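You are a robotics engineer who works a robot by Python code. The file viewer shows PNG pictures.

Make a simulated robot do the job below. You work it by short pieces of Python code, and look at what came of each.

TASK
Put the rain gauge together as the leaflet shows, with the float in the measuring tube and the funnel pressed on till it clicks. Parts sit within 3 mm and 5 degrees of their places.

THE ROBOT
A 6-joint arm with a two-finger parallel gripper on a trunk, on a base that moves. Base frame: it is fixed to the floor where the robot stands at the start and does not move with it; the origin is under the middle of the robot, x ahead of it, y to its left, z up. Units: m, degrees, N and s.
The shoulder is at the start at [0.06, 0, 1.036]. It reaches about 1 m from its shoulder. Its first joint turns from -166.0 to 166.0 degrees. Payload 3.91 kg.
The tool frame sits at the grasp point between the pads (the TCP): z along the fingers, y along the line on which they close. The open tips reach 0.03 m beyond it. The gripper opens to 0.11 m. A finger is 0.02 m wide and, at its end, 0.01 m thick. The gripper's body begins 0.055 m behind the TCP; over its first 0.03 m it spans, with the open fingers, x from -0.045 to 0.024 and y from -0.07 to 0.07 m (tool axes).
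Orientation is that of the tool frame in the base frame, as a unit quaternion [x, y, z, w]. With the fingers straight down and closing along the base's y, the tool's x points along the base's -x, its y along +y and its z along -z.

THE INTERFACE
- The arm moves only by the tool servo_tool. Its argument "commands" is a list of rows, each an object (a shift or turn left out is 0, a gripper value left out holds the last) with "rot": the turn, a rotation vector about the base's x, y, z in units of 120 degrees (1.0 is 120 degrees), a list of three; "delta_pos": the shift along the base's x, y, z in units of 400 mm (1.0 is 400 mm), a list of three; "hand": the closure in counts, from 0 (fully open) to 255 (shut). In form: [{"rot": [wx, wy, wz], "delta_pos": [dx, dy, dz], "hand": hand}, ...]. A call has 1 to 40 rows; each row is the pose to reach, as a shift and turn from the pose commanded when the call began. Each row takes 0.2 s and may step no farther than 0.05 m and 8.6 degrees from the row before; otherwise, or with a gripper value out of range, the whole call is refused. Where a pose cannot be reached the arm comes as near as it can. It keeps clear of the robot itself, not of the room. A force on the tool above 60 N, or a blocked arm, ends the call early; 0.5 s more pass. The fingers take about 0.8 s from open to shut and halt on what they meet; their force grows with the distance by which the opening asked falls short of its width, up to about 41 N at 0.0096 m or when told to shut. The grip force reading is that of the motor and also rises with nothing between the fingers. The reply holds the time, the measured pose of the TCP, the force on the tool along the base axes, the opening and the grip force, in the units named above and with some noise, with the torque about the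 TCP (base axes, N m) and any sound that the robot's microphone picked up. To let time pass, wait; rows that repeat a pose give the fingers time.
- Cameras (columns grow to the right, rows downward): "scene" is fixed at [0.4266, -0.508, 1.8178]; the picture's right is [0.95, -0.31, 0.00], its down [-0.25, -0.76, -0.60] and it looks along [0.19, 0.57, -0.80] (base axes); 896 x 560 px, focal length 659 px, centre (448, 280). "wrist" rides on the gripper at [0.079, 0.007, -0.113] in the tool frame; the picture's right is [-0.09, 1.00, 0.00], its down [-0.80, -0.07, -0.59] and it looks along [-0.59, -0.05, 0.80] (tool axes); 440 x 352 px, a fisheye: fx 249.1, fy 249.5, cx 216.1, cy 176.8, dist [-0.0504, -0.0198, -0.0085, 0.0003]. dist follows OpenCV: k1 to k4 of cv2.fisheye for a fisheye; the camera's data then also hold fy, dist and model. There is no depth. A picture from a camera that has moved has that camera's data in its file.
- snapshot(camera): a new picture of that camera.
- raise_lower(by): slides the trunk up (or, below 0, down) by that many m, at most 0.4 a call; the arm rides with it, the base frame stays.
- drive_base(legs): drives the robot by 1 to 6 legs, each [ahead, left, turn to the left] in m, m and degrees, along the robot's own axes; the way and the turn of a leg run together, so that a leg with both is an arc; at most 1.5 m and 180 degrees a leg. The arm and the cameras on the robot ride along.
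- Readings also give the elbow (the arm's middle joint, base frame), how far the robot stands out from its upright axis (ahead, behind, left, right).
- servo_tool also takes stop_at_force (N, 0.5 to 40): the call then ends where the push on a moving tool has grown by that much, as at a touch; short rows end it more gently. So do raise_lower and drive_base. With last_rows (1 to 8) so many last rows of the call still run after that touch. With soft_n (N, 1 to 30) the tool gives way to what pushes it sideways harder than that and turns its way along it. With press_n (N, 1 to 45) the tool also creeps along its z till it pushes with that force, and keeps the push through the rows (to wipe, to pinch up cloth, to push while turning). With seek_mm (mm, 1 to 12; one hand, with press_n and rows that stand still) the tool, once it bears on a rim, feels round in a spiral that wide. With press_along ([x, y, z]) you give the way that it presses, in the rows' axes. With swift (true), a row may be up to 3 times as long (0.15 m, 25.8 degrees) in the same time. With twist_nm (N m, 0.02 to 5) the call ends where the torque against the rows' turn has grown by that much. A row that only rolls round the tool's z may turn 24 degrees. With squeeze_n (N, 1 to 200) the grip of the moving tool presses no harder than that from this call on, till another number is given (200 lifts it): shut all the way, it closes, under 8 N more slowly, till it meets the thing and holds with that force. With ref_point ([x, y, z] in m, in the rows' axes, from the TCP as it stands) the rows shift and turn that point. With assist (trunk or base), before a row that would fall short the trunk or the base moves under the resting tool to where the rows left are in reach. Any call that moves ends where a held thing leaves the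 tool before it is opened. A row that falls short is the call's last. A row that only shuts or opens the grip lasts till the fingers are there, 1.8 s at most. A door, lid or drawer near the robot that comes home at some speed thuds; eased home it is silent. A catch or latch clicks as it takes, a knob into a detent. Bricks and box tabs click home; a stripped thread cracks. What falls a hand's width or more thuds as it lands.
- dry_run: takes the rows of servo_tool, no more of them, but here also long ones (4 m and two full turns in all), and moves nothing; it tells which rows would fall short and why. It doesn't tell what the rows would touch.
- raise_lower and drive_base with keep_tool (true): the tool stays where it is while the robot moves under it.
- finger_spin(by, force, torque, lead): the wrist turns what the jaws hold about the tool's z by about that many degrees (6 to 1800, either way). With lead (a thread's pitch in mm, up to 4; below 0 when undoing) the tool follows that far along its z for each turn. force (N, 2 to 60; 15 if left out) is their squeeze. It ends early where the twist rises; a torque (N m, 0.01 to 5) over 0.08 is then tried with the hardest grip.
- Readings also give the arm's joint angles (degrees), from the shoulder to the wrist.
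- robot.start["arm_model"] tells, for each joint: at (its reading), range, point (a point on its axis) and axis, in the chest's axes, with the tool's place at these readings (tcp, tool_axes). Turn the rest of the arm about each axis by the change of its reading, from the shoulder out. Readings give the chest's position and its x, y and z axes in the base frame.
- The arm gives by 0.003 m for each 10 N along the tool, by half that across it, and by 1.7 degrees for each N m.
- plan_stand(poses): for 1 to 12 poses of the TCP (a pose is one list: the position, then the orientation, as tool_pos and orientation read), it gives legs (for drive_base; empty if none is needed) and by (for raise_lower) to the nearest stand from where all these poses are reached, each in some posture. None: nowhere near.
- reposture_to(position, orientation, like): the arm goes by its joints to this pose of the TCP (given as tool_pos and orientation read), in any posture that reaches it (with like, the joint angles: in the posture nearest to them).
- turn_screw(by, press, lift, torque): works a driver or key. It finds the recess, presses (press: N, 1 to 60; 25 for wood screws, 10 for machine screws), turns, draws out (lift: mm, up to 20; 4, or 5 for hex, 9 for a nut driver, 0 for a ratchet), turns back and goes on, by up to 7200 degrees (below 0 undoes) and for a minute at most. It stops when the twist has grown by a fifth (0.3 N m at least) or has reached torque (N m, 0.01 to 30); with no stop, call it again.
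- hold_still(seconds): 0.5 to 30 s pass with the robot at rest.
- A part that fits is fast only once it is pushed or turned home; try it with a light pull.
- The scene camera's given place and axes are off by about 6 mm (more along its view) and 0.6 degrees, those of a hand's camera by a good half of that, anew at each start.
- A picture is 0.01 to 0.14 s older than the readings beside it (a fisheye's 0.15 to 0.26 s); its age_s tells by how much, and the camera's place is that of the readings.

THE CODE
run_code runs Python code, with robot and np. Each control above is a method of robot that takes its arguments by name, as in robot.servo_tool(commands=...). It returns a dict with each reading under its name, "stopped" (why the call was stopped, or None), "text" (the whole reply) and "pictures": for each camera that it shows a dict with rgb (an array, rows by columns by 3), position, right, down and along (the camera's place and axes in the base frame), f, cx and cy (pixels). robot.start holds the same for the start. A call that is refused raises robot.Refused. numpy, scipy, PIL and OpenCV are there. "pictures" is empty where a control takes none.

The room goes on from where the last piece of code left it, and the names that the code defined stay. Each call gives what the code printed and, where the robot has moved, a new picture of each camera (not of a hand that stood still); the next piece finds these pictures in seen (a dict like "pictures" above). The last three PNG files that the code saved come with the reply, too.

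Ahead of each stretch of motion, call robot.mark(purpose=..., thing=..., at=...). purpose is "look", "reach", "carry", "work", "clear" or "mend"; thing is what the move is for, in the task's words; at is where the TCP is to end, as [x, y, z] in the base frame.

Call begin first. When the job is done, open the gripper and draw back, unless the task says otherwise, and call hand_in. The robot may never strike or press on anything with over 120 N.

Request:
begin()

```text
The code runs in /workdir/runs/start0.
time_s: 0.0
tool_pos: [0.1227, 0.445, 1.0843]
orientation: [0.001, 1.0, 0.0, 0.001]
force: [0.7, 0.0, -0.2]
moment: [-0.03, 0.02, 0.0]
grip_width: 0.1101
finger_force: 0.0
joint angles: [-90.2, 22.4, 0.0, 86.2, 0.0, 71.4, 90.2]
elbow: [0.0602, 0.1168, 1.4537]
trunk travel left (down, up): [-0.451, 0.089]
robot x, y, heading: [0.0009, 0.0041, 0.1]
stands out: [0.28, 0.28, 0.515, 0.28]
chest position: [0.0004, 0.0018, 1.0365]
chest axes: [[1.0, 0.0, 0.0004], [0.0, 1.0, -0.0013], [-0.0004, 0.0013, 1.0]]
at 0 s; pictures: scene, wrist
```

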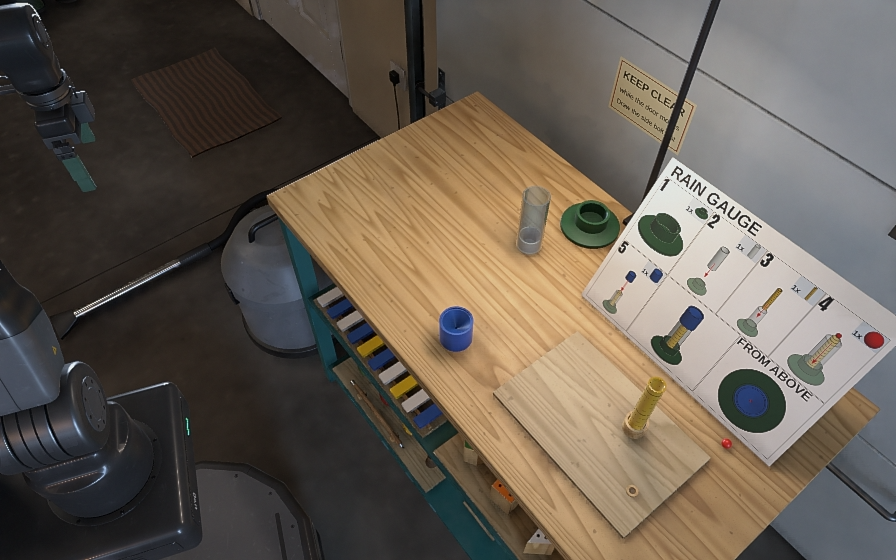

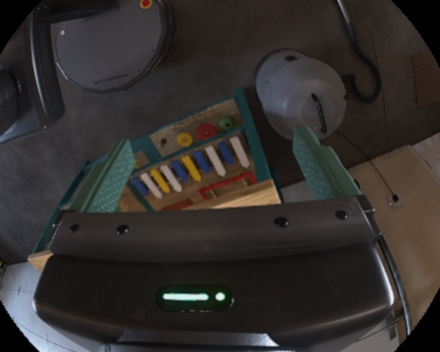

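```python
from PIL import Image
import cv2, json
print(robot.start.keys())
for k,v in robot.start.items():
    if k not in('pictures','text'): print(k,v)
S=robot.start['pictures']['scene']
print({k:v for k,v in S.items() if k!='rgb'})
print({k:v for k,v in robot.start['pictures']['wrist'].items() if k!='rgb'})
ims=[S['rgb'].astype(float)]
for i in range(11):
    r=robot.snapshot(camera='scene'); ims.append(r['pictures']['scene']['rgb'].astype(float))
print(r['text'])
avg0=np.mean(ims,0)
def crop(im,box,s,name):
    x0,y0,x1,y1=box
    c=np.clip(im[y0:y1,x0:x1],0,255).astype(np.uint8)
    Image.fromarray(c).resize((int((x1-x0)*s),int((y1-y0)*s)),Image.BICUBIC).save(name)
crop(avg0,(570,150,896,470),4,'leaf.png')
crop(avg0,(490,170,640,270),8,'a.png')
crop(avg0,(420,290,750,540),4,'b.png')
```

```text
dict_keys(['stopped', 'text', 'time_s', 'tool_pos', 'orientation', 'force', 'moment', 'grip_width', 'finger_force', 'joint angles', 'elbow', 'trunk travel left (down, up)', 'robot x, y, heading', 'stands out', 'chest position', 'chest axes', 'pictures', 'arm_model'])
stopped None
time_s 0.0
tool_pos [0.1227, 0.445, 1.0843]
orientation [0.001, 1.0, 0.0, 0.001]
force [0.7, 0.0, -0.2]
moment [-0.03, 0.02, 0.0]
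grip_width 0.1101
finger_force 0.0
joint angles [-90.2, 22.4, 0.0, 86.2, 0.0, 71.4, 90.2]
elbow [0.0602, 0.1168, 1.4537]
trunk travel left (down, up) [-0.451, 0.089]
robot x, y, heading [0.0009, 0.0041, 0.1]
stands out [0.28, 0.28, 0.515, 0.28]
chest position [0.0004, 0.0018, 1.0365]
chest axes [[1.0, 0.0, 0.0004], [0.0, 1.0, -0.0013], [-0.0004, 0.0013, 1.0]]
arm_model {'at': [-90.24, 22.36, 0.0, 86.17, 0.0, 71.44, 90.25], 'range': [[-164.0, 164.0], [-84.0, 118.0], [0.0, 0.0], [2.0, 152.0], [-164.0, 164.0], [-115.0, 115.0], [-172.0, 172.0]], 'point': [[0.0604, -0.0011, -0.1799], [0.0604, -0.0014, 0.0001], [0.0603, 0.0475, 0.1195], [0.0601, 0.1154, 0.4169], [0.0597, 0.2089, 0.333], [0.1238, 0.4414, 0.2555], [0.1238, 0.4415, 0.1855]], 'axis': [[-0.0004, 0.0013, -1.0], [-1.0, -0.0042, 0.0004], [0.0, 0.0, 0.0], [-1.0, -0.0042, 0.0004], [-0.0041, 0.9485, -0.3166], [-1.0, -0.0042, 0.0004], [-0.0004, 0.0017, -1.0]], 'slides': [False, False, False, False, False, False, False], 'tcp': [0.1237, 0.4417, 0.0505], 'tool_axes': [[-1.0, 0.0001, 0.0004], [0.0001, 1.0, 0.0017], [-0.0004, 0.0017, -1.0]]}
{'position': array([ 0.4266, -0.508 ,  1.8178]), 'right': array([ 0.9512, -0.3086,  0.    ]), 'down': array([-0.2468, -0.7607, -0.6003]), 'along': array([ 0.1852,  0.571 , -0.7998]), 'f': 659.2, 'cx': 448.0, 'cy': 280.0, 'age_s': 0.024}
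{'position': array([0.044 , 0.4509, 1.1974]), 'right': array([ 8.830e-02,  9.961e-01, -5.000e-04]), 'down': array([ 0.8003, -0.0706,  0.5955]), 'along': array([ 0.5931, -0.0529, -0.8034]), 'f': 249.1, 'cx': 216.1, 'cy': 176.8, 'fy': 249.5, 'dist': array([-0.0504, -0.0198, -0.0085,  0.0003]), 'model': 'fisheye', 'age_s': 0.237}
taken
at 0 s; pictures: leaf.png, a.png, b.png
```

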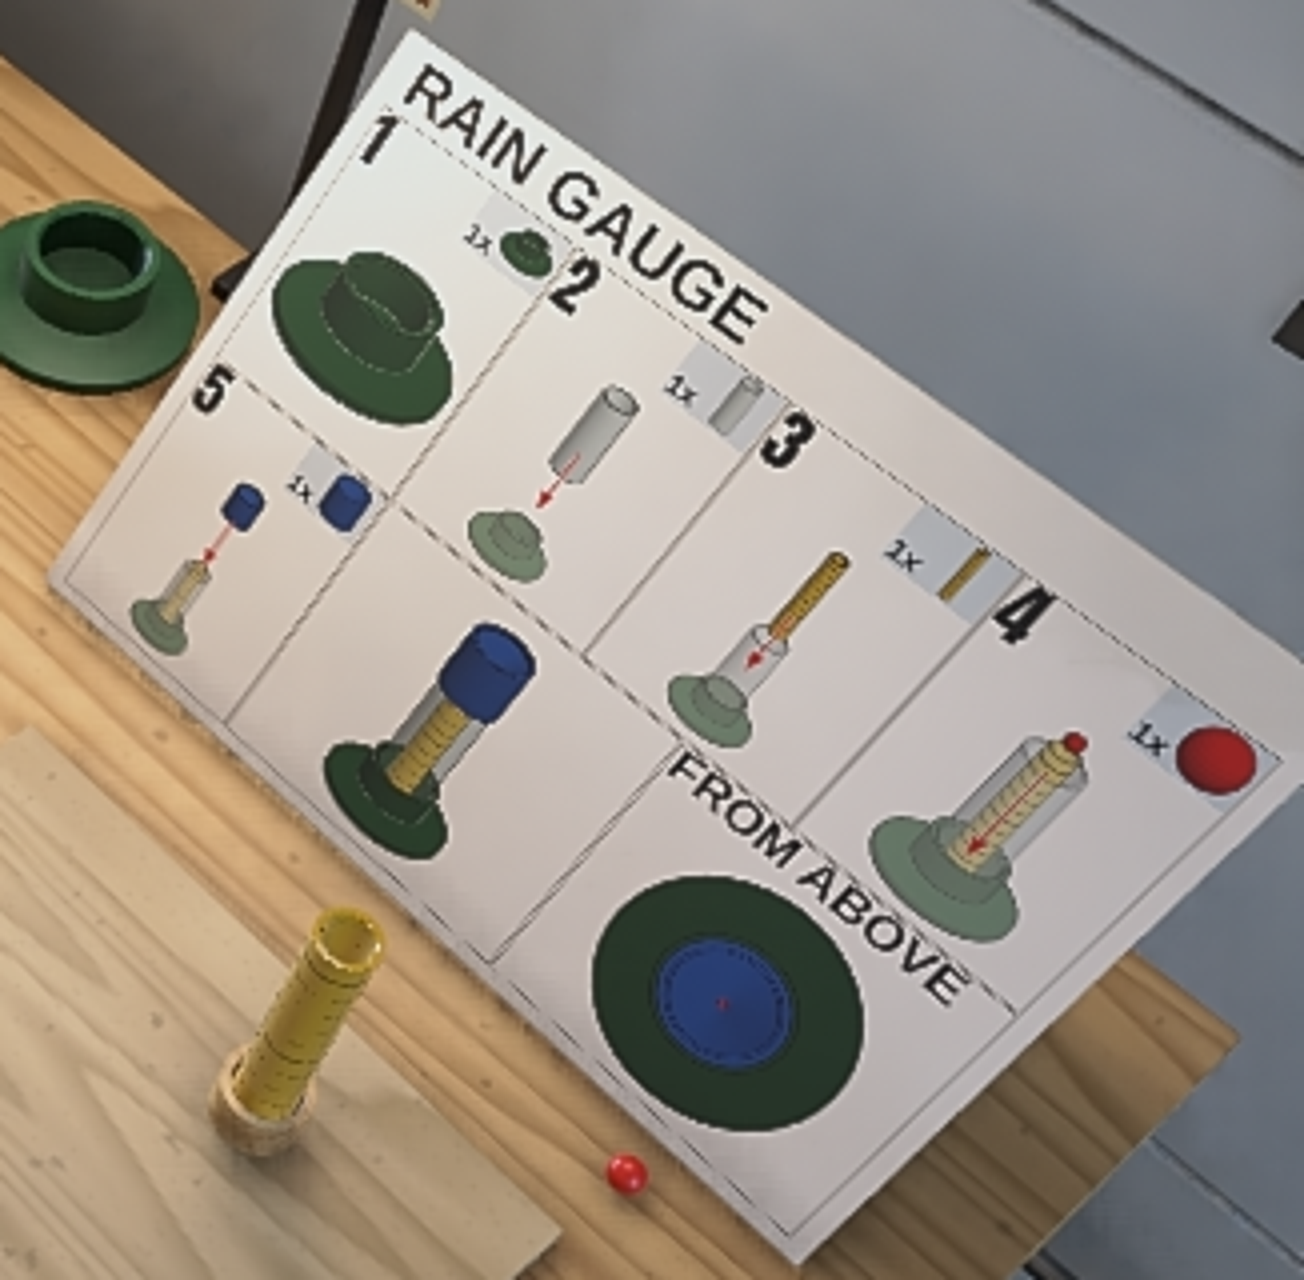

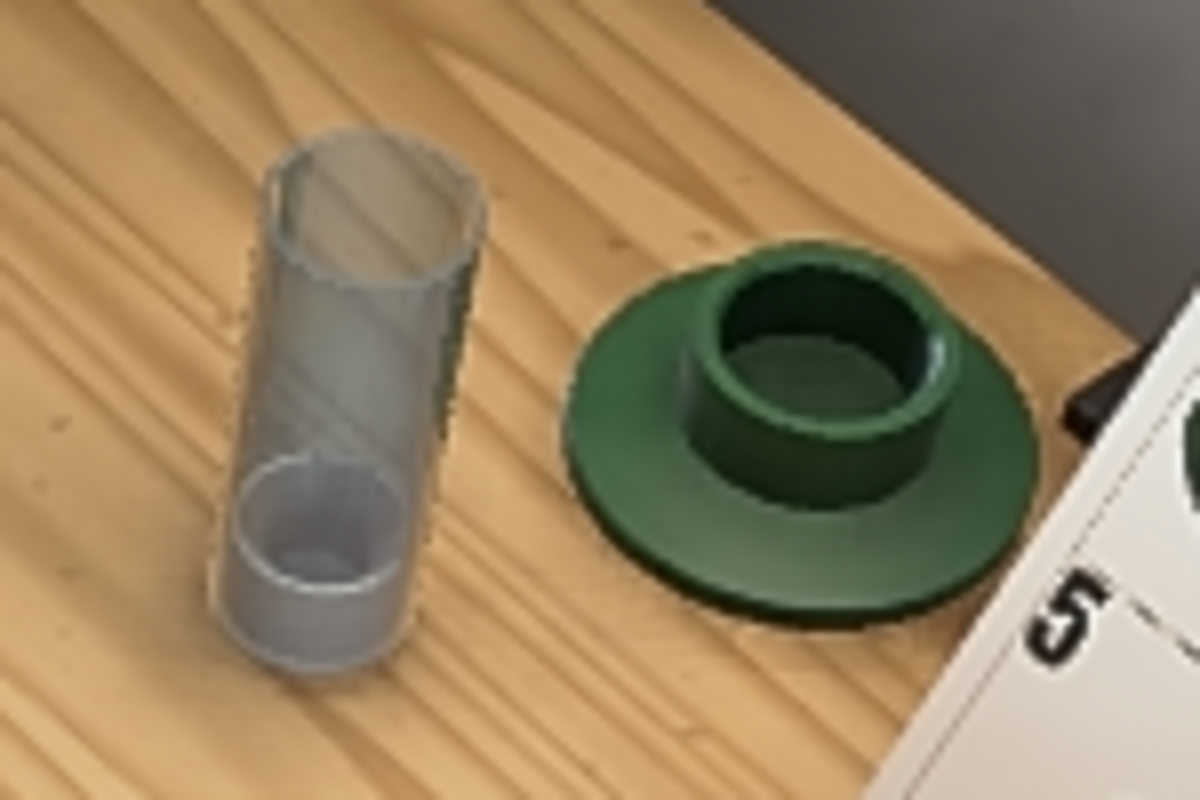

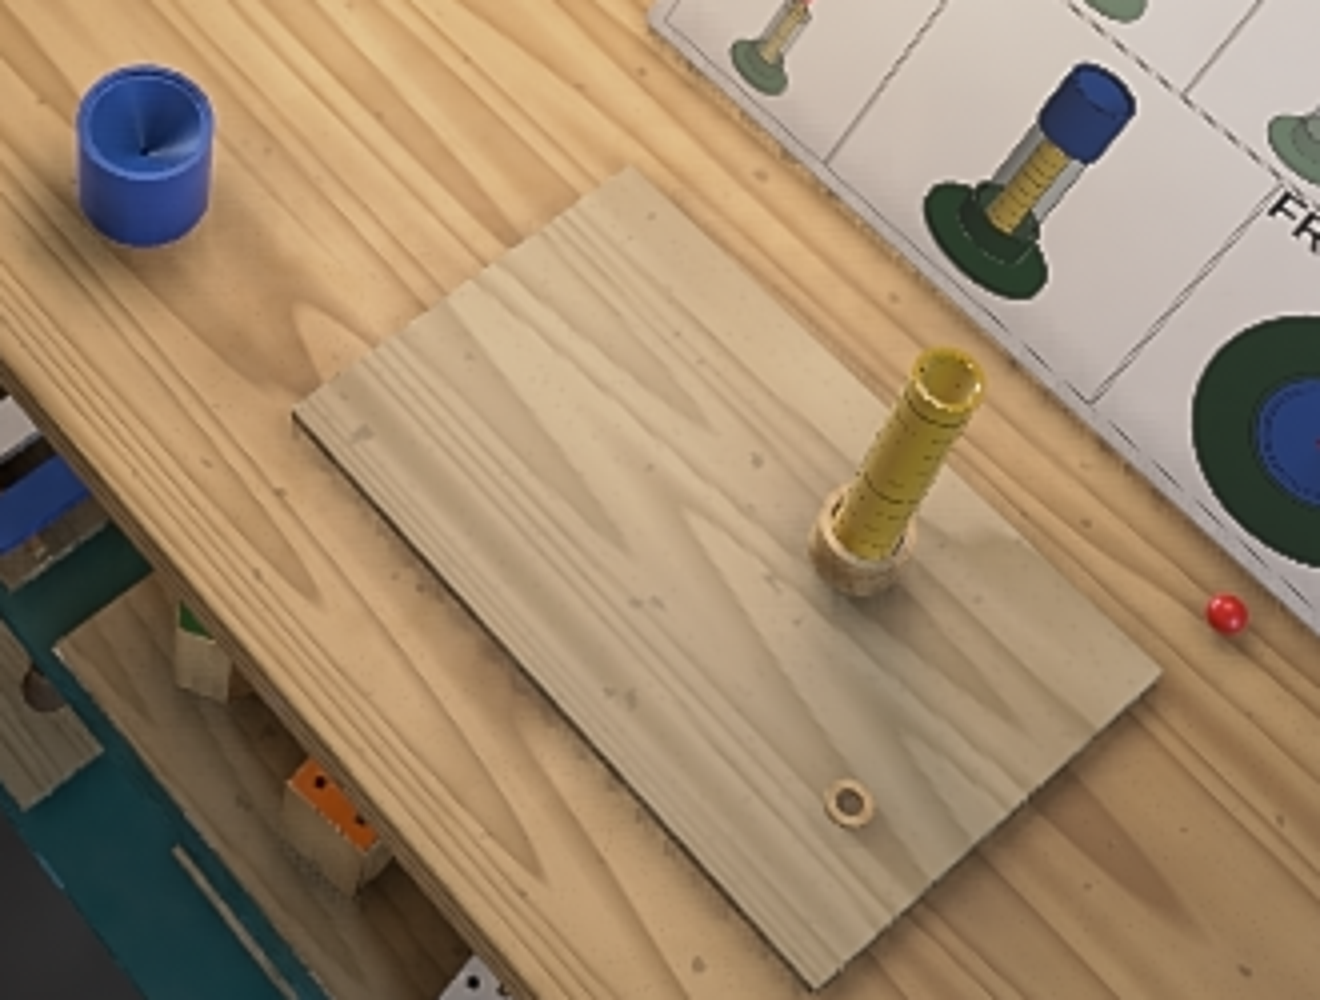

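```python
from scipy.spatial.transform import Rotation as R, Slerp
from scipy.optimize import least_squares
def ray(c,u,v):
    if c.get('model')=='fisheye':
        K=np.array([[c['f'],0,c['cx']],[0,c['fy'],c['cy']],[0,0,1]])
        p=cv2.fisheye.undistortPoints(np.array([[[u,v]]],float),K,np.array(c['dist'],float))[0,0]
    else: p=np.array([(u-c['cx'])/c['f'],(v-c['cy'])/c['f']])
    d=p[0]*np.array(c['right'])+p[1]*np.array(c['down'])+np.array(c['along'])
    return d/np.linalg.norm(d)
def proj(c,P):
    P=np.atleast_2d(P)-c['position']
    x=P@c['right'];y=P@c['down'];z=P@c['along']
    if c.get('model')=='fisheye':
        r=np.hypot(x,y);th=np.arctan2(r,z);k=c['dist']
        td=th*(1+k[0]*th**2+k[1]*th**4+k[2]*th**6+k[3]*th**8)
        return np.c_[c['cx']+c['f']*td*x/np.maximum(r,1e-12),c['cy']+c['fy']*td*y/np.maximum(r,1e-12)]
    return np.c_[c['cx']+c['f']*x/z,c['cy']+c['f']*y/z]
def onz(c,u,v,z):
    d=ray(c,u,v);return c['position']+d*(z-c['position'][2])/d[2]
def tri(obs):
    A=np.zeros((3,3));b=np.zeros(3)
    for c,u,v in obs:
        d=ray(c,u,v);M=np.eye(3)-np.outer(d,d);A+=M;b+=M@c['position']
    P=np.linalg.solve(A,b)
    return P,[np.round(proj(c,P)[0]-[u,v],2) for c,u,v in obs]
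def snap(cam,n=8):
    ims=[];cs=[]
    for i in range(n):
        p=robot.snapshot(camera=cam)['pictures'][cam];ims.append(p['rgb'].astype(float));cs.append(p)
    c=dict(p);c['rgb']=np.mean(ims,0)
    for k in('position','right','down','along'): c[k]=np.mean([q[k] for q in cs],0)
    return c
S0=dict(S);S0['rgb']=avg0
W0=snap('wrist')
crop(W0['rgb'],(200,80,320,220),8,'a.png')
crop(avg0,(250,170,400,400),5,'b.png')
crop(W0['rgb'],(0,0,440,352),3,'c.png')
```

```text
at 0 s; pictures: a.png, b.png, c.png
```

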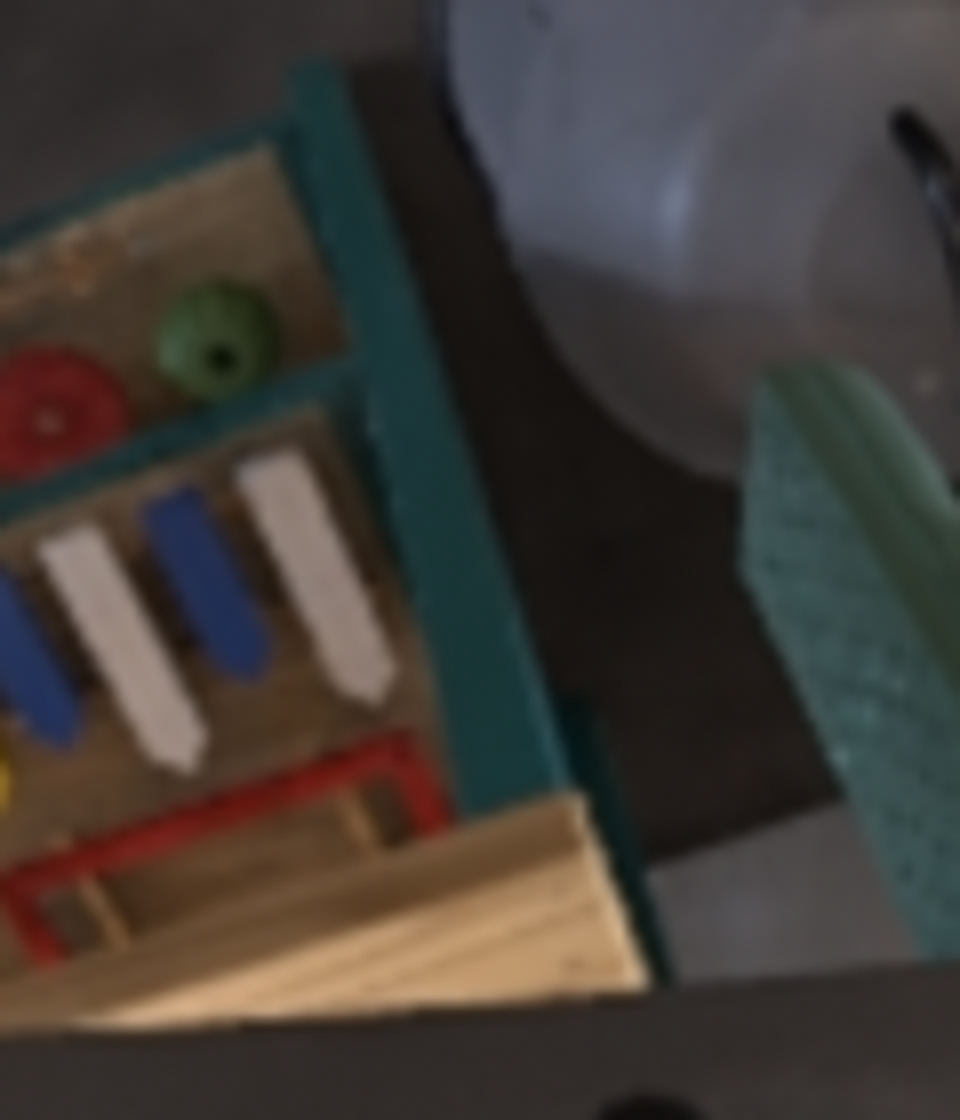

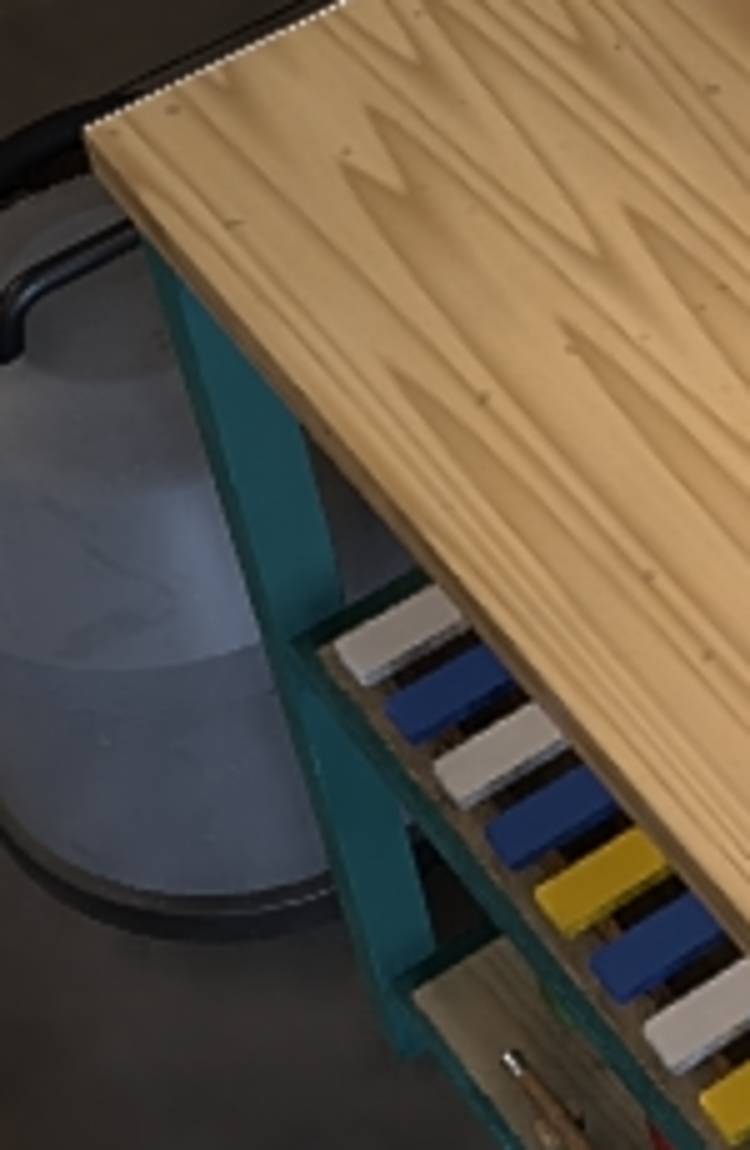

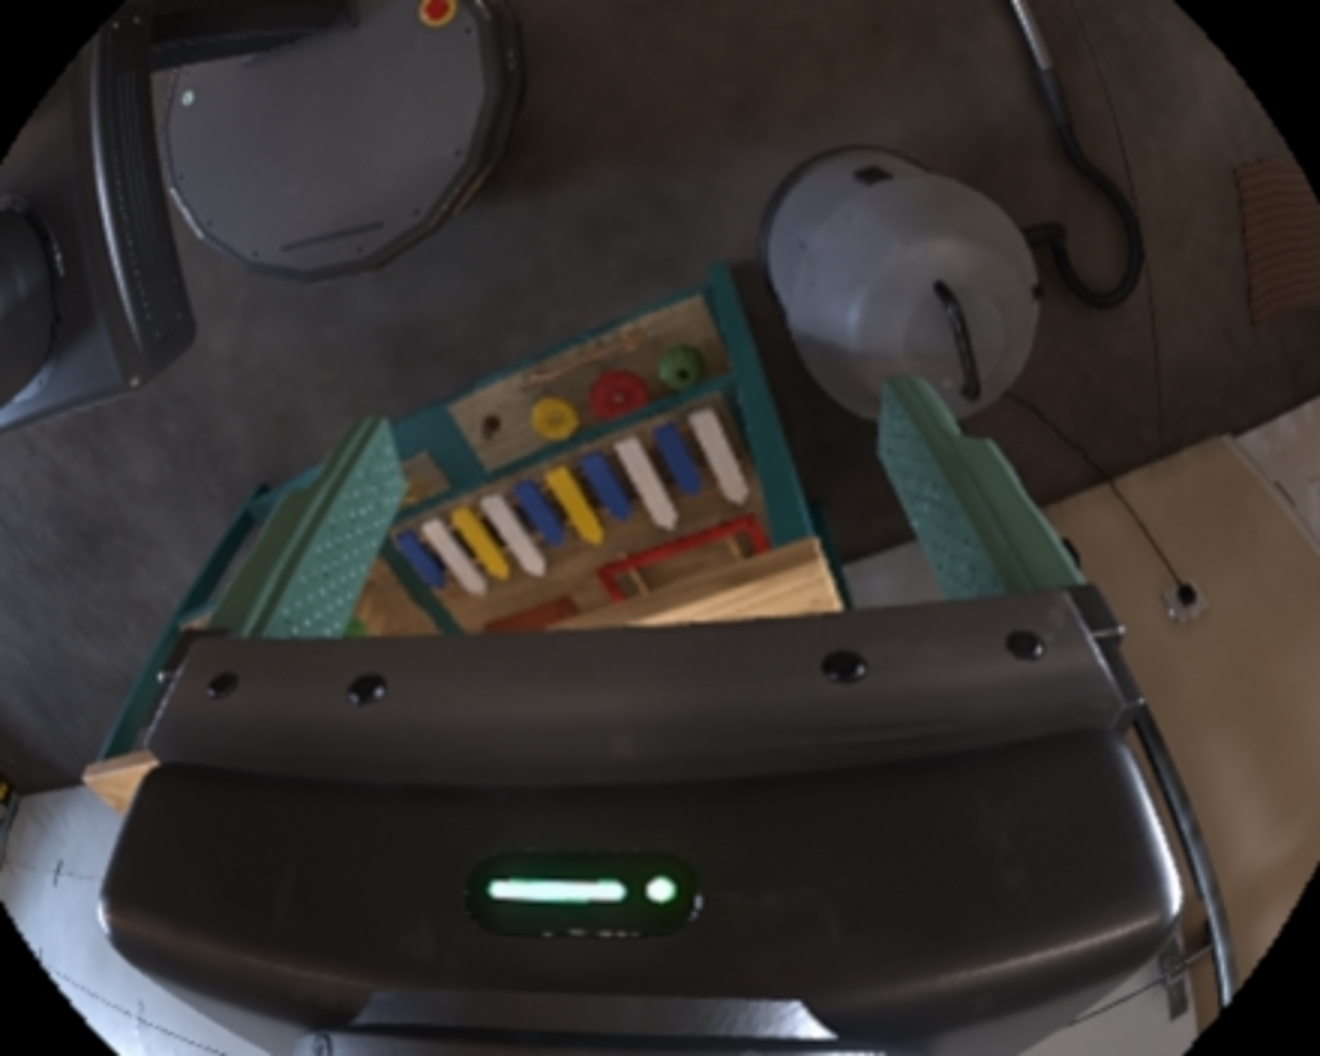

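```python
P,e=tri([(S0,250+85/5,170+130/5),(W0,200+585/8,80+845/8)]);print(P,e)
print(tri([(S0,250+335/5,170+645/5),(W0,200+295/8,80+455/8)]))
print(tri([(S0,250+400/5,170+1062/5),(W0,200+290/8,80+68/8)]))
zt=P[2]
for n,(u,v) in dict(FL=(267,196),BL=(477,92),BR=(879,408),Fm=(565,558),Rm=(718,559),base=(590,226),tube=(529.5,244),funnel=(456,338),ytube=(635,430),ball=(727,444),ring=(632,491),leafL=(582,296),leafR=(769,467),b1=(493,393),b2=(577,331),b3=(710,458),b4=(624,537)).items():
    print(n,onz(S0,u,v,zt).round(4))
# leaflet top corners: rectangle
A=onz(S0,582,296,zt);B=onz(S0,769,467,zt);ex=(B-A)/np.linalg.norm(B-A)
d=ray(S0,672,157);t=((A-S0['position'])@ex)/(d@ex);TL=S0['position']+t*d;print('TL',TL,TL-A,ex)
print(proj(S0,[[0.1227,0.445-0.055,1.0543],[0.1227,0.445+0.055,1.0543]]))
crop(avg0,(20,80,130,210),8,'a.png')
```

```text
[0.3639307  0.53974662 0.80956636] [array([-0.21,  0.57]), array([0.39, 0.43])]
(array([0.41035737, 0.48308617, 0.49348322]), [array([ 0.43, -0.68]), array([-0.38, -0.52])])
(array([0.3839682 , 0.51479363, 0.02625987]), [array([ 1.13, -1.36]), array([-0.62, -0.89])])
FL [0.3645 0.5412 0.8096]
BL [0.9037 0.734  0.8096]
BR [ 1.2619 -0.2643  0.8096]
Fm [ 0.6659 -0.3209  0.8096]
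Rm [ 0.8766 -0.3907  0.8096]
base [0.9777 0.2534 0.8096]
tube [0.8423 0.247  0.8096]
funnel [0.6336 0.0836 0.8096]
ytube [ 0.8561 -0.1738  0.8096]
ball [ 0.9858 -0.2412  0.8096]
ring [ 0.8044 -0.2627  0.8096]
leafL [0.8879 0.0984 0.8096]
leafR [ 1.0277 -0.295   0.8096]
b1 [ 0.6587 -0.0394  0.8096]
b2 [0.8463 0.0302 0.8096]
b3 [ 0.9471 -0.2534  0.8096]
b4 [ 0.761  -0.3207  0.8096]
TL [1.02353335 0.14663907 1.07734125] [0.13567631 0.04823429 0.26777489] [ 0.33497158 -0.94222823  0.        ]
[[ 98.24268447 187.47737953]
 [ 97.88076371 143.80352299]]
at 0 s; pictures: a.png
```

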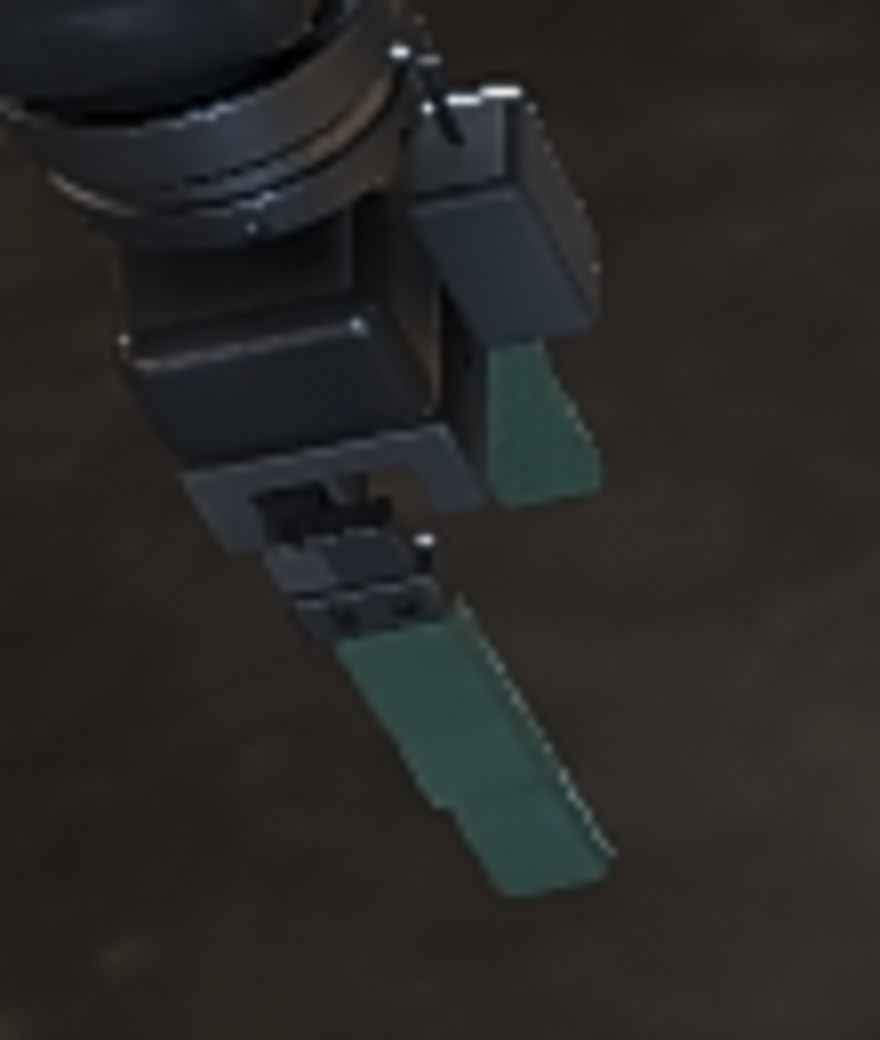

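```python
crop(W0['rgb'],(60,120,160,220),10,'a.png')
crop(W0['rgb'],(275,110,375,210),10,'b.png')
def multi(items,name):
    ims=[]
    for im,box,s in items:
        x0,y0,x1,y1=box
        c=np.clip(im[y0:y1,x0:x1],0,255).astype(np.uint8)
        ims.append(Image.fromarray(c).resize((int((x1-x0)*s),int((y1-y0)*s)),Image.BICUBIC))
    W=sum(i.width for i in ims);H=max(i.height for i in ims);o=Image.new('RGB',(W,H));x=0
    for i in ims:o.paste(i,(x,0));x+=i.width
    o.save(name)
multi([(avg0,(432,298,482,358),12),(avg0,(618,370,673,445),12),(avg0,(715,432,740,457),12)],'c.png')
```

```text
at 0 s; pictures: a.png, b.png, c.png
```

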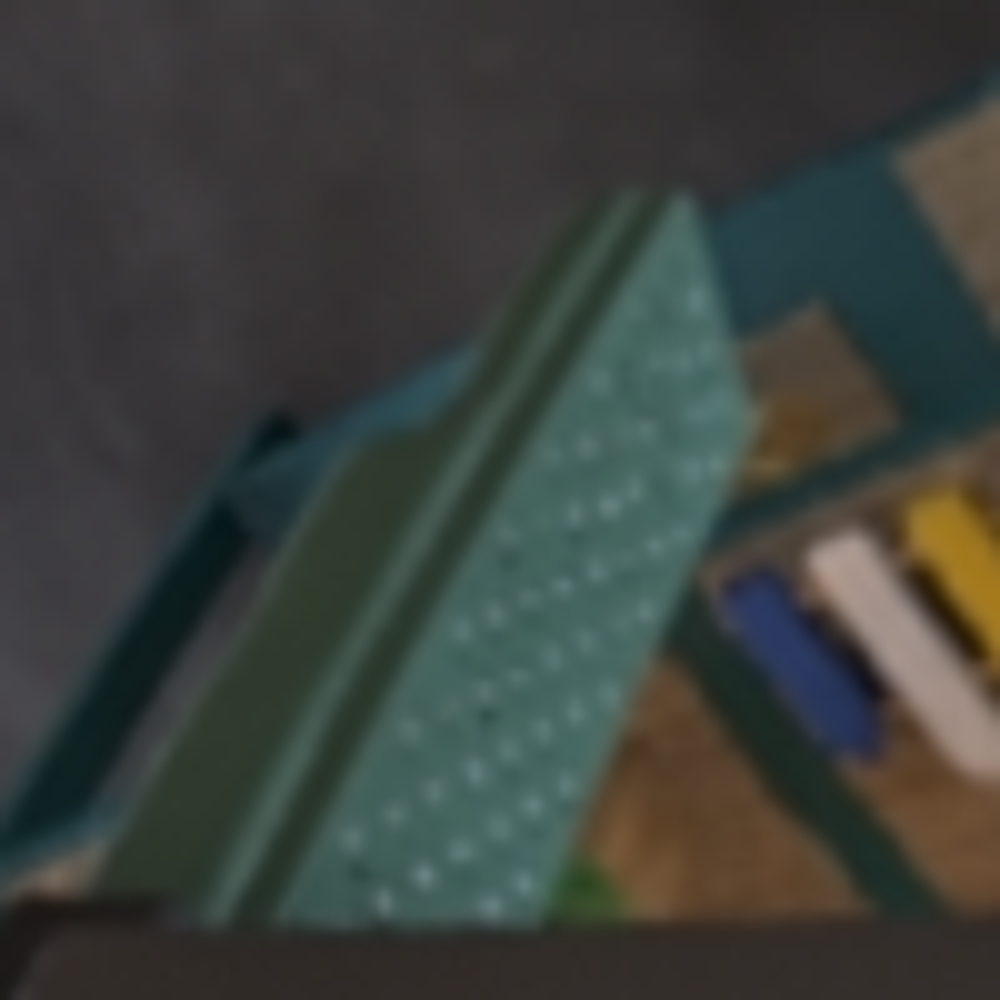

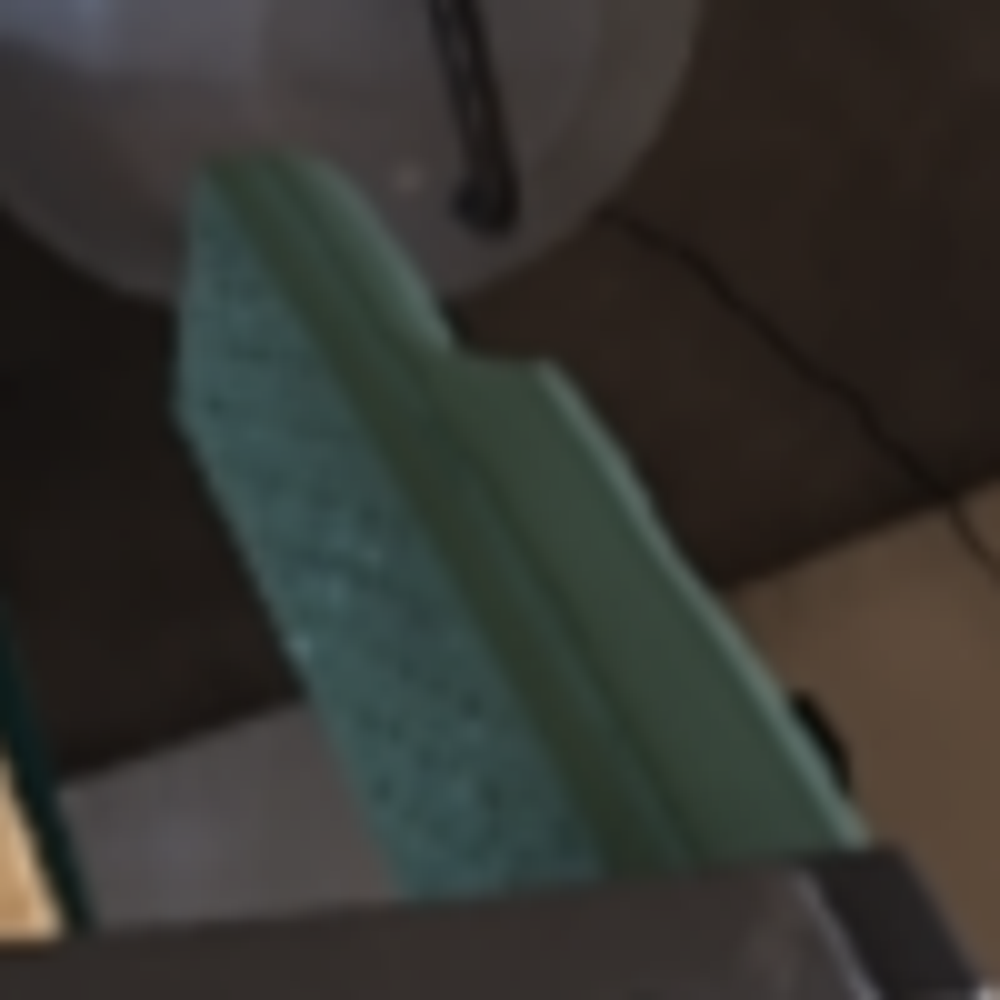

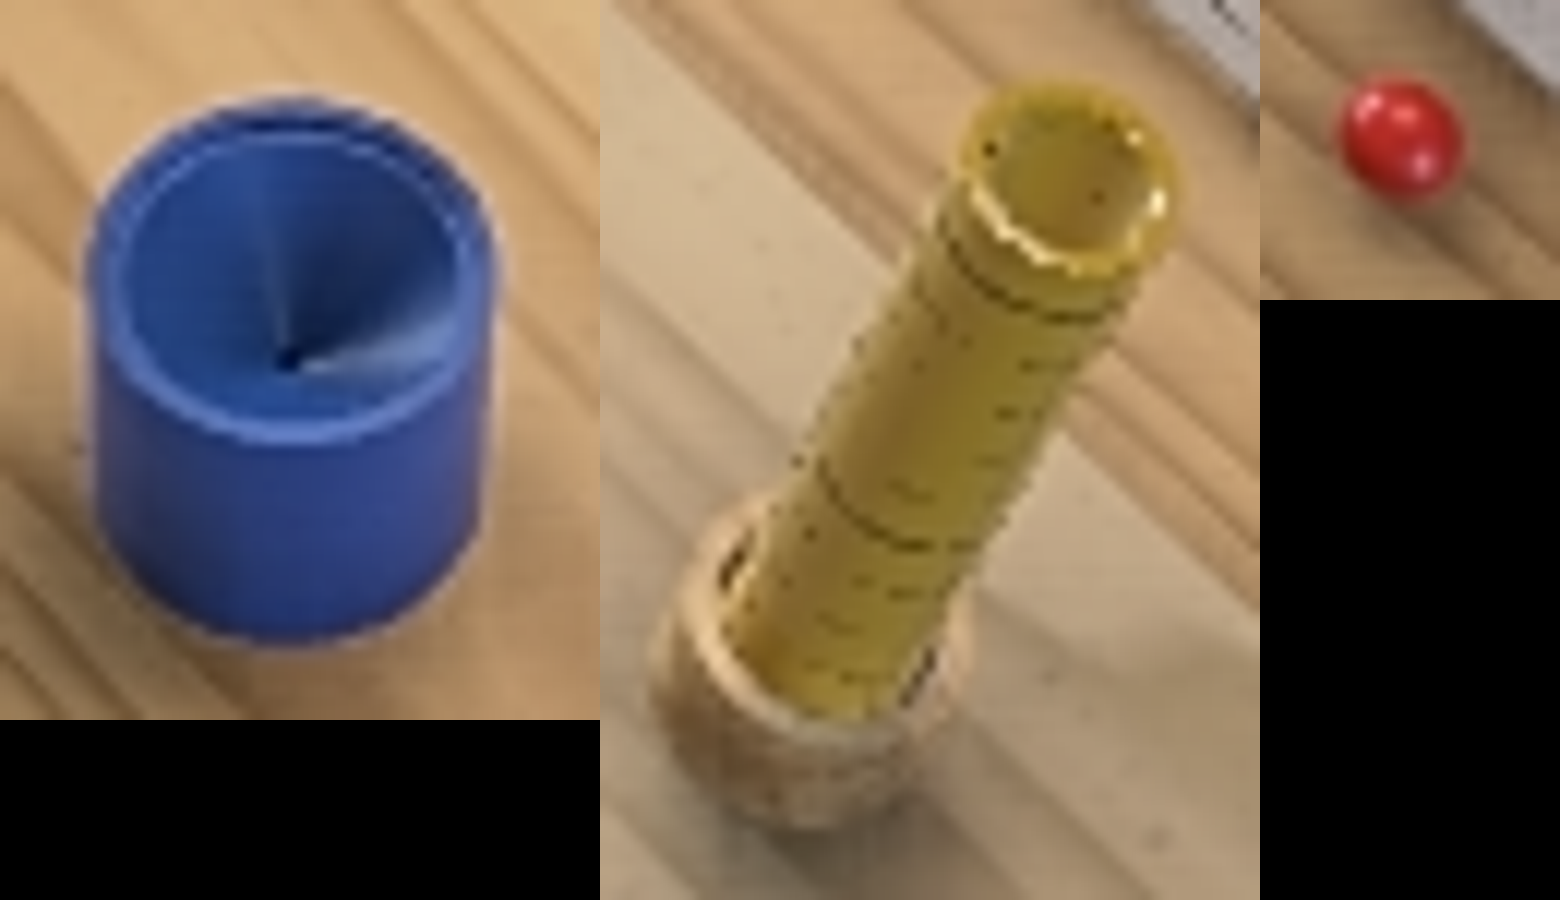

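```python
st0=robot.start
Rt0=R.from_quat(st0['orientation']);pt0=np.array(st0['tool_pos'])
Wn_p=Rt0.inv().apply(W0['position']-pt0);Wn_ax=Rt0.inv().apply(np.array([W0['right'],W0['down'],W0['along']]))
print(Wn_p,Wn_ax)
def adj(c,x):
    # x: shift (cam axes) and small turn (cam axes)
    A=np.array([c['right'],c['down'],c['along']]);c=dict(c)
    c['position']=c['position']+x[:3]@A
    A2=R.from_rotvec(x[3:6]@A).apply(A);c['right'],c['down'],c['along']=A2
    return c
WT=dict(W0);WT['position']=Wn_p;WT['right'],WT['down'],WT['along']=Wn_ax
tips=np.array([[.01,-.055,.03],[-.01,-.055,.03],[.01,.055,.03],[-.01,.055,.03]])
tpx=np.array([[128.5,138.7],[135.5,161.5],[295.5,125.7],[292.2,151]])
print(proj(WT,tips)-tpx)
pairs=[((267,196),(273.1,185.6)),((317,299),(236.9,136.9)),((330,382.4),(236.2,88.5))]
def res(x):
    s=adj(S0,x[:6]);w=adj(W0,x[6:12]);r=[]
    r+=list(x[:3]/[.004,.004,.006])+list(x[3:6]/np.radians(.4))+list(x[6:9]/.0025)+list(x[9:12]/np.radians(.25))
    r+=list(((proj(adj(WT,x[6:12]),tips)-tpx)/.7).ravel())
    r+=list(((proj(s,pt0+Rt0.apply([[0,-.060,.03],[0,.055,.03]]))-[[90.3,190.3],[89,142.2]])/.8).ravel())
    for i,(a,b) in enumerate(pairs):
        P=x[12+3*i:15+3*i];r+=list((proj(s,P)[0]-a)/.8)+list((proj(w,P)[0]-b)/.8)
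    r.append(x[20]/.01)
    return np.array(r)
x0=np.r_[np.zeros(12),.364,.54,.81,.41,.48,.49,.38,.51,0]
o=least_squares(res,x0);print(o.x.round(4),o.fun.round(1))
xs=o.x[:6];xw=o.x[6:12];Sc=adj(S0,xs);zt=o.x[14]
def circ(c,r,n=120):
    a=np.linspace(0,2*np.pi,n,endpoint=False);return np.array(c)+r*np.c_[np.cos(a),np.sin(a),0*a]
def cres(c,pts,x,y,z,r): return [np.hypot(*(onz(c,u,v,z)[:2]-[x,y]))-r for u,v in pts]
def cv(pts,x0,y0,s,ox=0): return [(x0+(u-ox)/s,y0+v/s) for u,v in pts]
D=dict(
tube=(cv([(365,127),(488,205),(385,292),(263,205),(300,145),(455,155),(460,268),(290,262)],490,170,8),cv([(212,595),(315,677),(413,605),(245,655),(385,655)],490,170,8)),
funnel=(cv([(290,98),(497,270),(290,445),(87,275),(150,148),(440,150),(440,392),(145,392)],432,298,12),cv([(285,645),(97,490),(485,480),(150,595),(420,595)],432,298,12)))
for n,(top,bot) in D.items():
    o2=least_squares(lambda p:np.r_[cres(Sc,top,p[0],p[1],zt+p[2],p[3]),cres(Sc,bot,p[0],p[1],zt,p[3])],np.r_[onz(Sc,*np.mean(bot,0),zt)[:2],.1,.025]);print(n,o2.x.round(4),(o2.fun*1e3).round(1))
bb=cv([(810,630),(650,578),(950,598),(570,470)],490,170,8);bt=cv([(562,430),(810,610),(1040,460),(640,298),(1000,345)],490,170,8)
ro=cv([(820,240),(957,340),(830,438),(692,335)],490,170,8);ri=cv([(822,262),(932,342),(828,420),(718,338)],490,170,8);fl=cv([(800,333),(740,348),(880,358)],490,170,8)
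o2=least_squares(lambda p:np.r_[cres(Sc,bb,p[0],p[1],zt,p[2]),cres(Sc,bt,p[0],p[1],zt+p[3],p[2]),cres(Sc,ro,p[0],p[1],zt+p[4],p[5]),cres(Sc,ri,p[0],p[1],zt+p[4],p[6]),cres(Sc,fl,p[0],p[1],zt+p[7],p[6])],[.99,.25,.06,.005,.04,.03,.027,.005]);print('base',o2.x.round(4),(o2.fun*1e3).round(1))
yt=cv([(1065,80),(1182,180),(1080,282),(960,170)],618,370,12,600);hb=cv([(800,832),(655,700),(700,790),(900,790)],618,370,12,600);ht=cv([(685,600),(830,745),(972,630),(730,705),(740,505)],618,370,12,600)
o2=least_squares(lambda p:np.r_[cres(Sc,hb,p[0],p[1],zt+.006,p[2]),cres(Sc,ht,p[0],p[1],zt+p[3],p[2]),cres(Sc,yt,p[0],p[1],zt+p[4],p[5])],[.87,-.17,.02,.03,.13,.014]);print('yellow',o2.x.round(4),(o2.fun*1e3).round(1))
b=onz(Sc,715+142/12,432+138/12,zt+.009);print('ball',b,10/659*((b-Sc['position'])@Sc['along']))
for n,(u,v) in dict(FL=(267,196),BL=(477,92),BR=(879,408),Fm=(565,558),leafL=(582,296),leafR=(769,467)).items(): print(n,onz(Sc,u,v,zt).round(4))
```

```text
[ 0.07848529  0.00574281 -0.11325719] [[-8.63064508e-02  9.96274606e-01  6.74606451e-04]
 [-8.01628996e-01 -6.89980710e-02 -5.93898071e-01]
 [-5.91596631e-01 -5.17153034e-02  8.04584697e-01]]
[[ 6.52056869 -0.6196639 ]
 [ 6.35927463  1.27320959]
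 [ 4.62901605 -0.20881778]
 [ 5.66556004  0.50392131]]
[ 3.000e-04 -7.000e-04  3.800e-03 -1.200e-03  7.900e-03  2.000e-03
  3.900e-03 -1.000e-04  1.100e-03 -5.000e-04  2.400e-03 -2.400e-03
  3.757e-01  5.480e-01  7.958e-01  4.224e-01  4.903e-01  4.751e-01
  3.957e-01  5.227e-01 -1.600e-03] [ 0.1 -0.2  0.6 -0.2  1.1  0.3  1.5 -0.   0.4 -0.1  0.6 -0.6  0.3 -1.2
  0.4  1.5 -1.1 -0.9  0.7  0.6 -0.6 -1.4  0.7  1.  -0.3  0.8  0.6  0.7
  0.1 -0.1 -0.1 -0.1  0.2 -0.4 -0.5 -0.5 -0.2]
tube [0.8559 0.2514 0.1393 0.026 ] [ 0.3  0.3  0.2 -0.3 -0.2  0.6 -0.1  0.8 -0.8  0.1 -0.7  0.4 -0.7]
funnel [0.6456 0.0897 0.0557 0.0299] [ 0.3 -0.2  0.3  0.1 -0.1  0.3 -0.1  0.3  0.4 -0.9 -0.   0.2 -0.7]
base [0.9941 0.2585 0.0606 0.0073 0.0412 0.0336 0.0269 0.0146] [ 0.3  0.8 -1.2 -0.6  1.2 -0.1 -0.4 -2.   1.9  0.9 -0.8 -0.3  0.2 -0.2
 -0.5  0.4  0.4 -0.1 -0.9  0.8]
yellow [ 0.8656 -0.1712  0.019   0.0315  0.157   0.0137] [ 0.4 -1.   0.3 -0.2  0.3 -0.8  0.1  0.8  0.2  0.2 -0.1  0.2 -0.3]
ball [ 0.99556654 -0.24306107  0.80478338] 0.016190810078409557
FL [0.3764 0.5497 0.7958]
BL [0.922  0.743  0.7958]
BR [ 1.2811 -0.2663  0.7958]
Fm [ 0.6757 -0.3204  0.7958]
leafL [0.9028 0.1022 0.7958]
leafR [ 1.0428 -0.2962  0.7958]
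at 0 s; pictures: none, as the robot has not moved
```

```python
A=onz(Sc,582,296,zt);B=onz(Sc,769,467,zt);ex=(B-A)/np.linalg.norm(B-A)
d=ray(Sc,672,157);t=((A-Sc['position'])@ex)/(d@ex);TL=Sc['position']+t*d;LA,LB,LTL=A,B,TL;print(A,B,TL)
src=proj(Sc,[TL,TL+B-A,B,A])-.5
Wd,Hd=int(np.linalg.norm(B-A)*3500),int(np.linalg.norm(TL-A)*3500)
Hm=cv2.getPerspectiveTransform(src.astype(np.float32),np.float32([[0,0],[Wd,0],[Wd,Hd],[0,Hd]]))
Image.fromarray(np.clip(255*(np.clip(cv2.warpPerspective(avg0,Hm,(Wd,Hd),flags=cv2.INTER_CUBIC),0,255)/255)**.8,0,255).astype(np.uint8)).save('leaf.png')
Rdown=R.from_quat([0,1,0,0])
def ori(yaw,tilt=0): return R.from_euler('z',yaw,degrees=True)*R.from_euler('y',-tilt,degrees=True)*Rdown
def pose(p,r): return [float(v) for v in list(p)+list(r.as_quat())]
for tl in(0,10):
    ps=[pose([.856,.251,.93],ori(19)),pose([.994,.2585,1.03],ori(19)),pose([.994,.2585,1.13],ori(19,tl)),pose([.9956,-.243,.83],ori(0)),pose([.6456,.09,.84],ori(19))]
    print(robot.plan_stand(poses=ps)['text'])
```

```text
[0.90277    0.1022429  0.79578338] [ 1.0427724  -0.29622726  0.79578338] [1.0380168  0.14976183 1.06844116]
legs: None
by: None
legs: None
by: None
at 0 s; pictures: scene, wrist, leaf.png
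```

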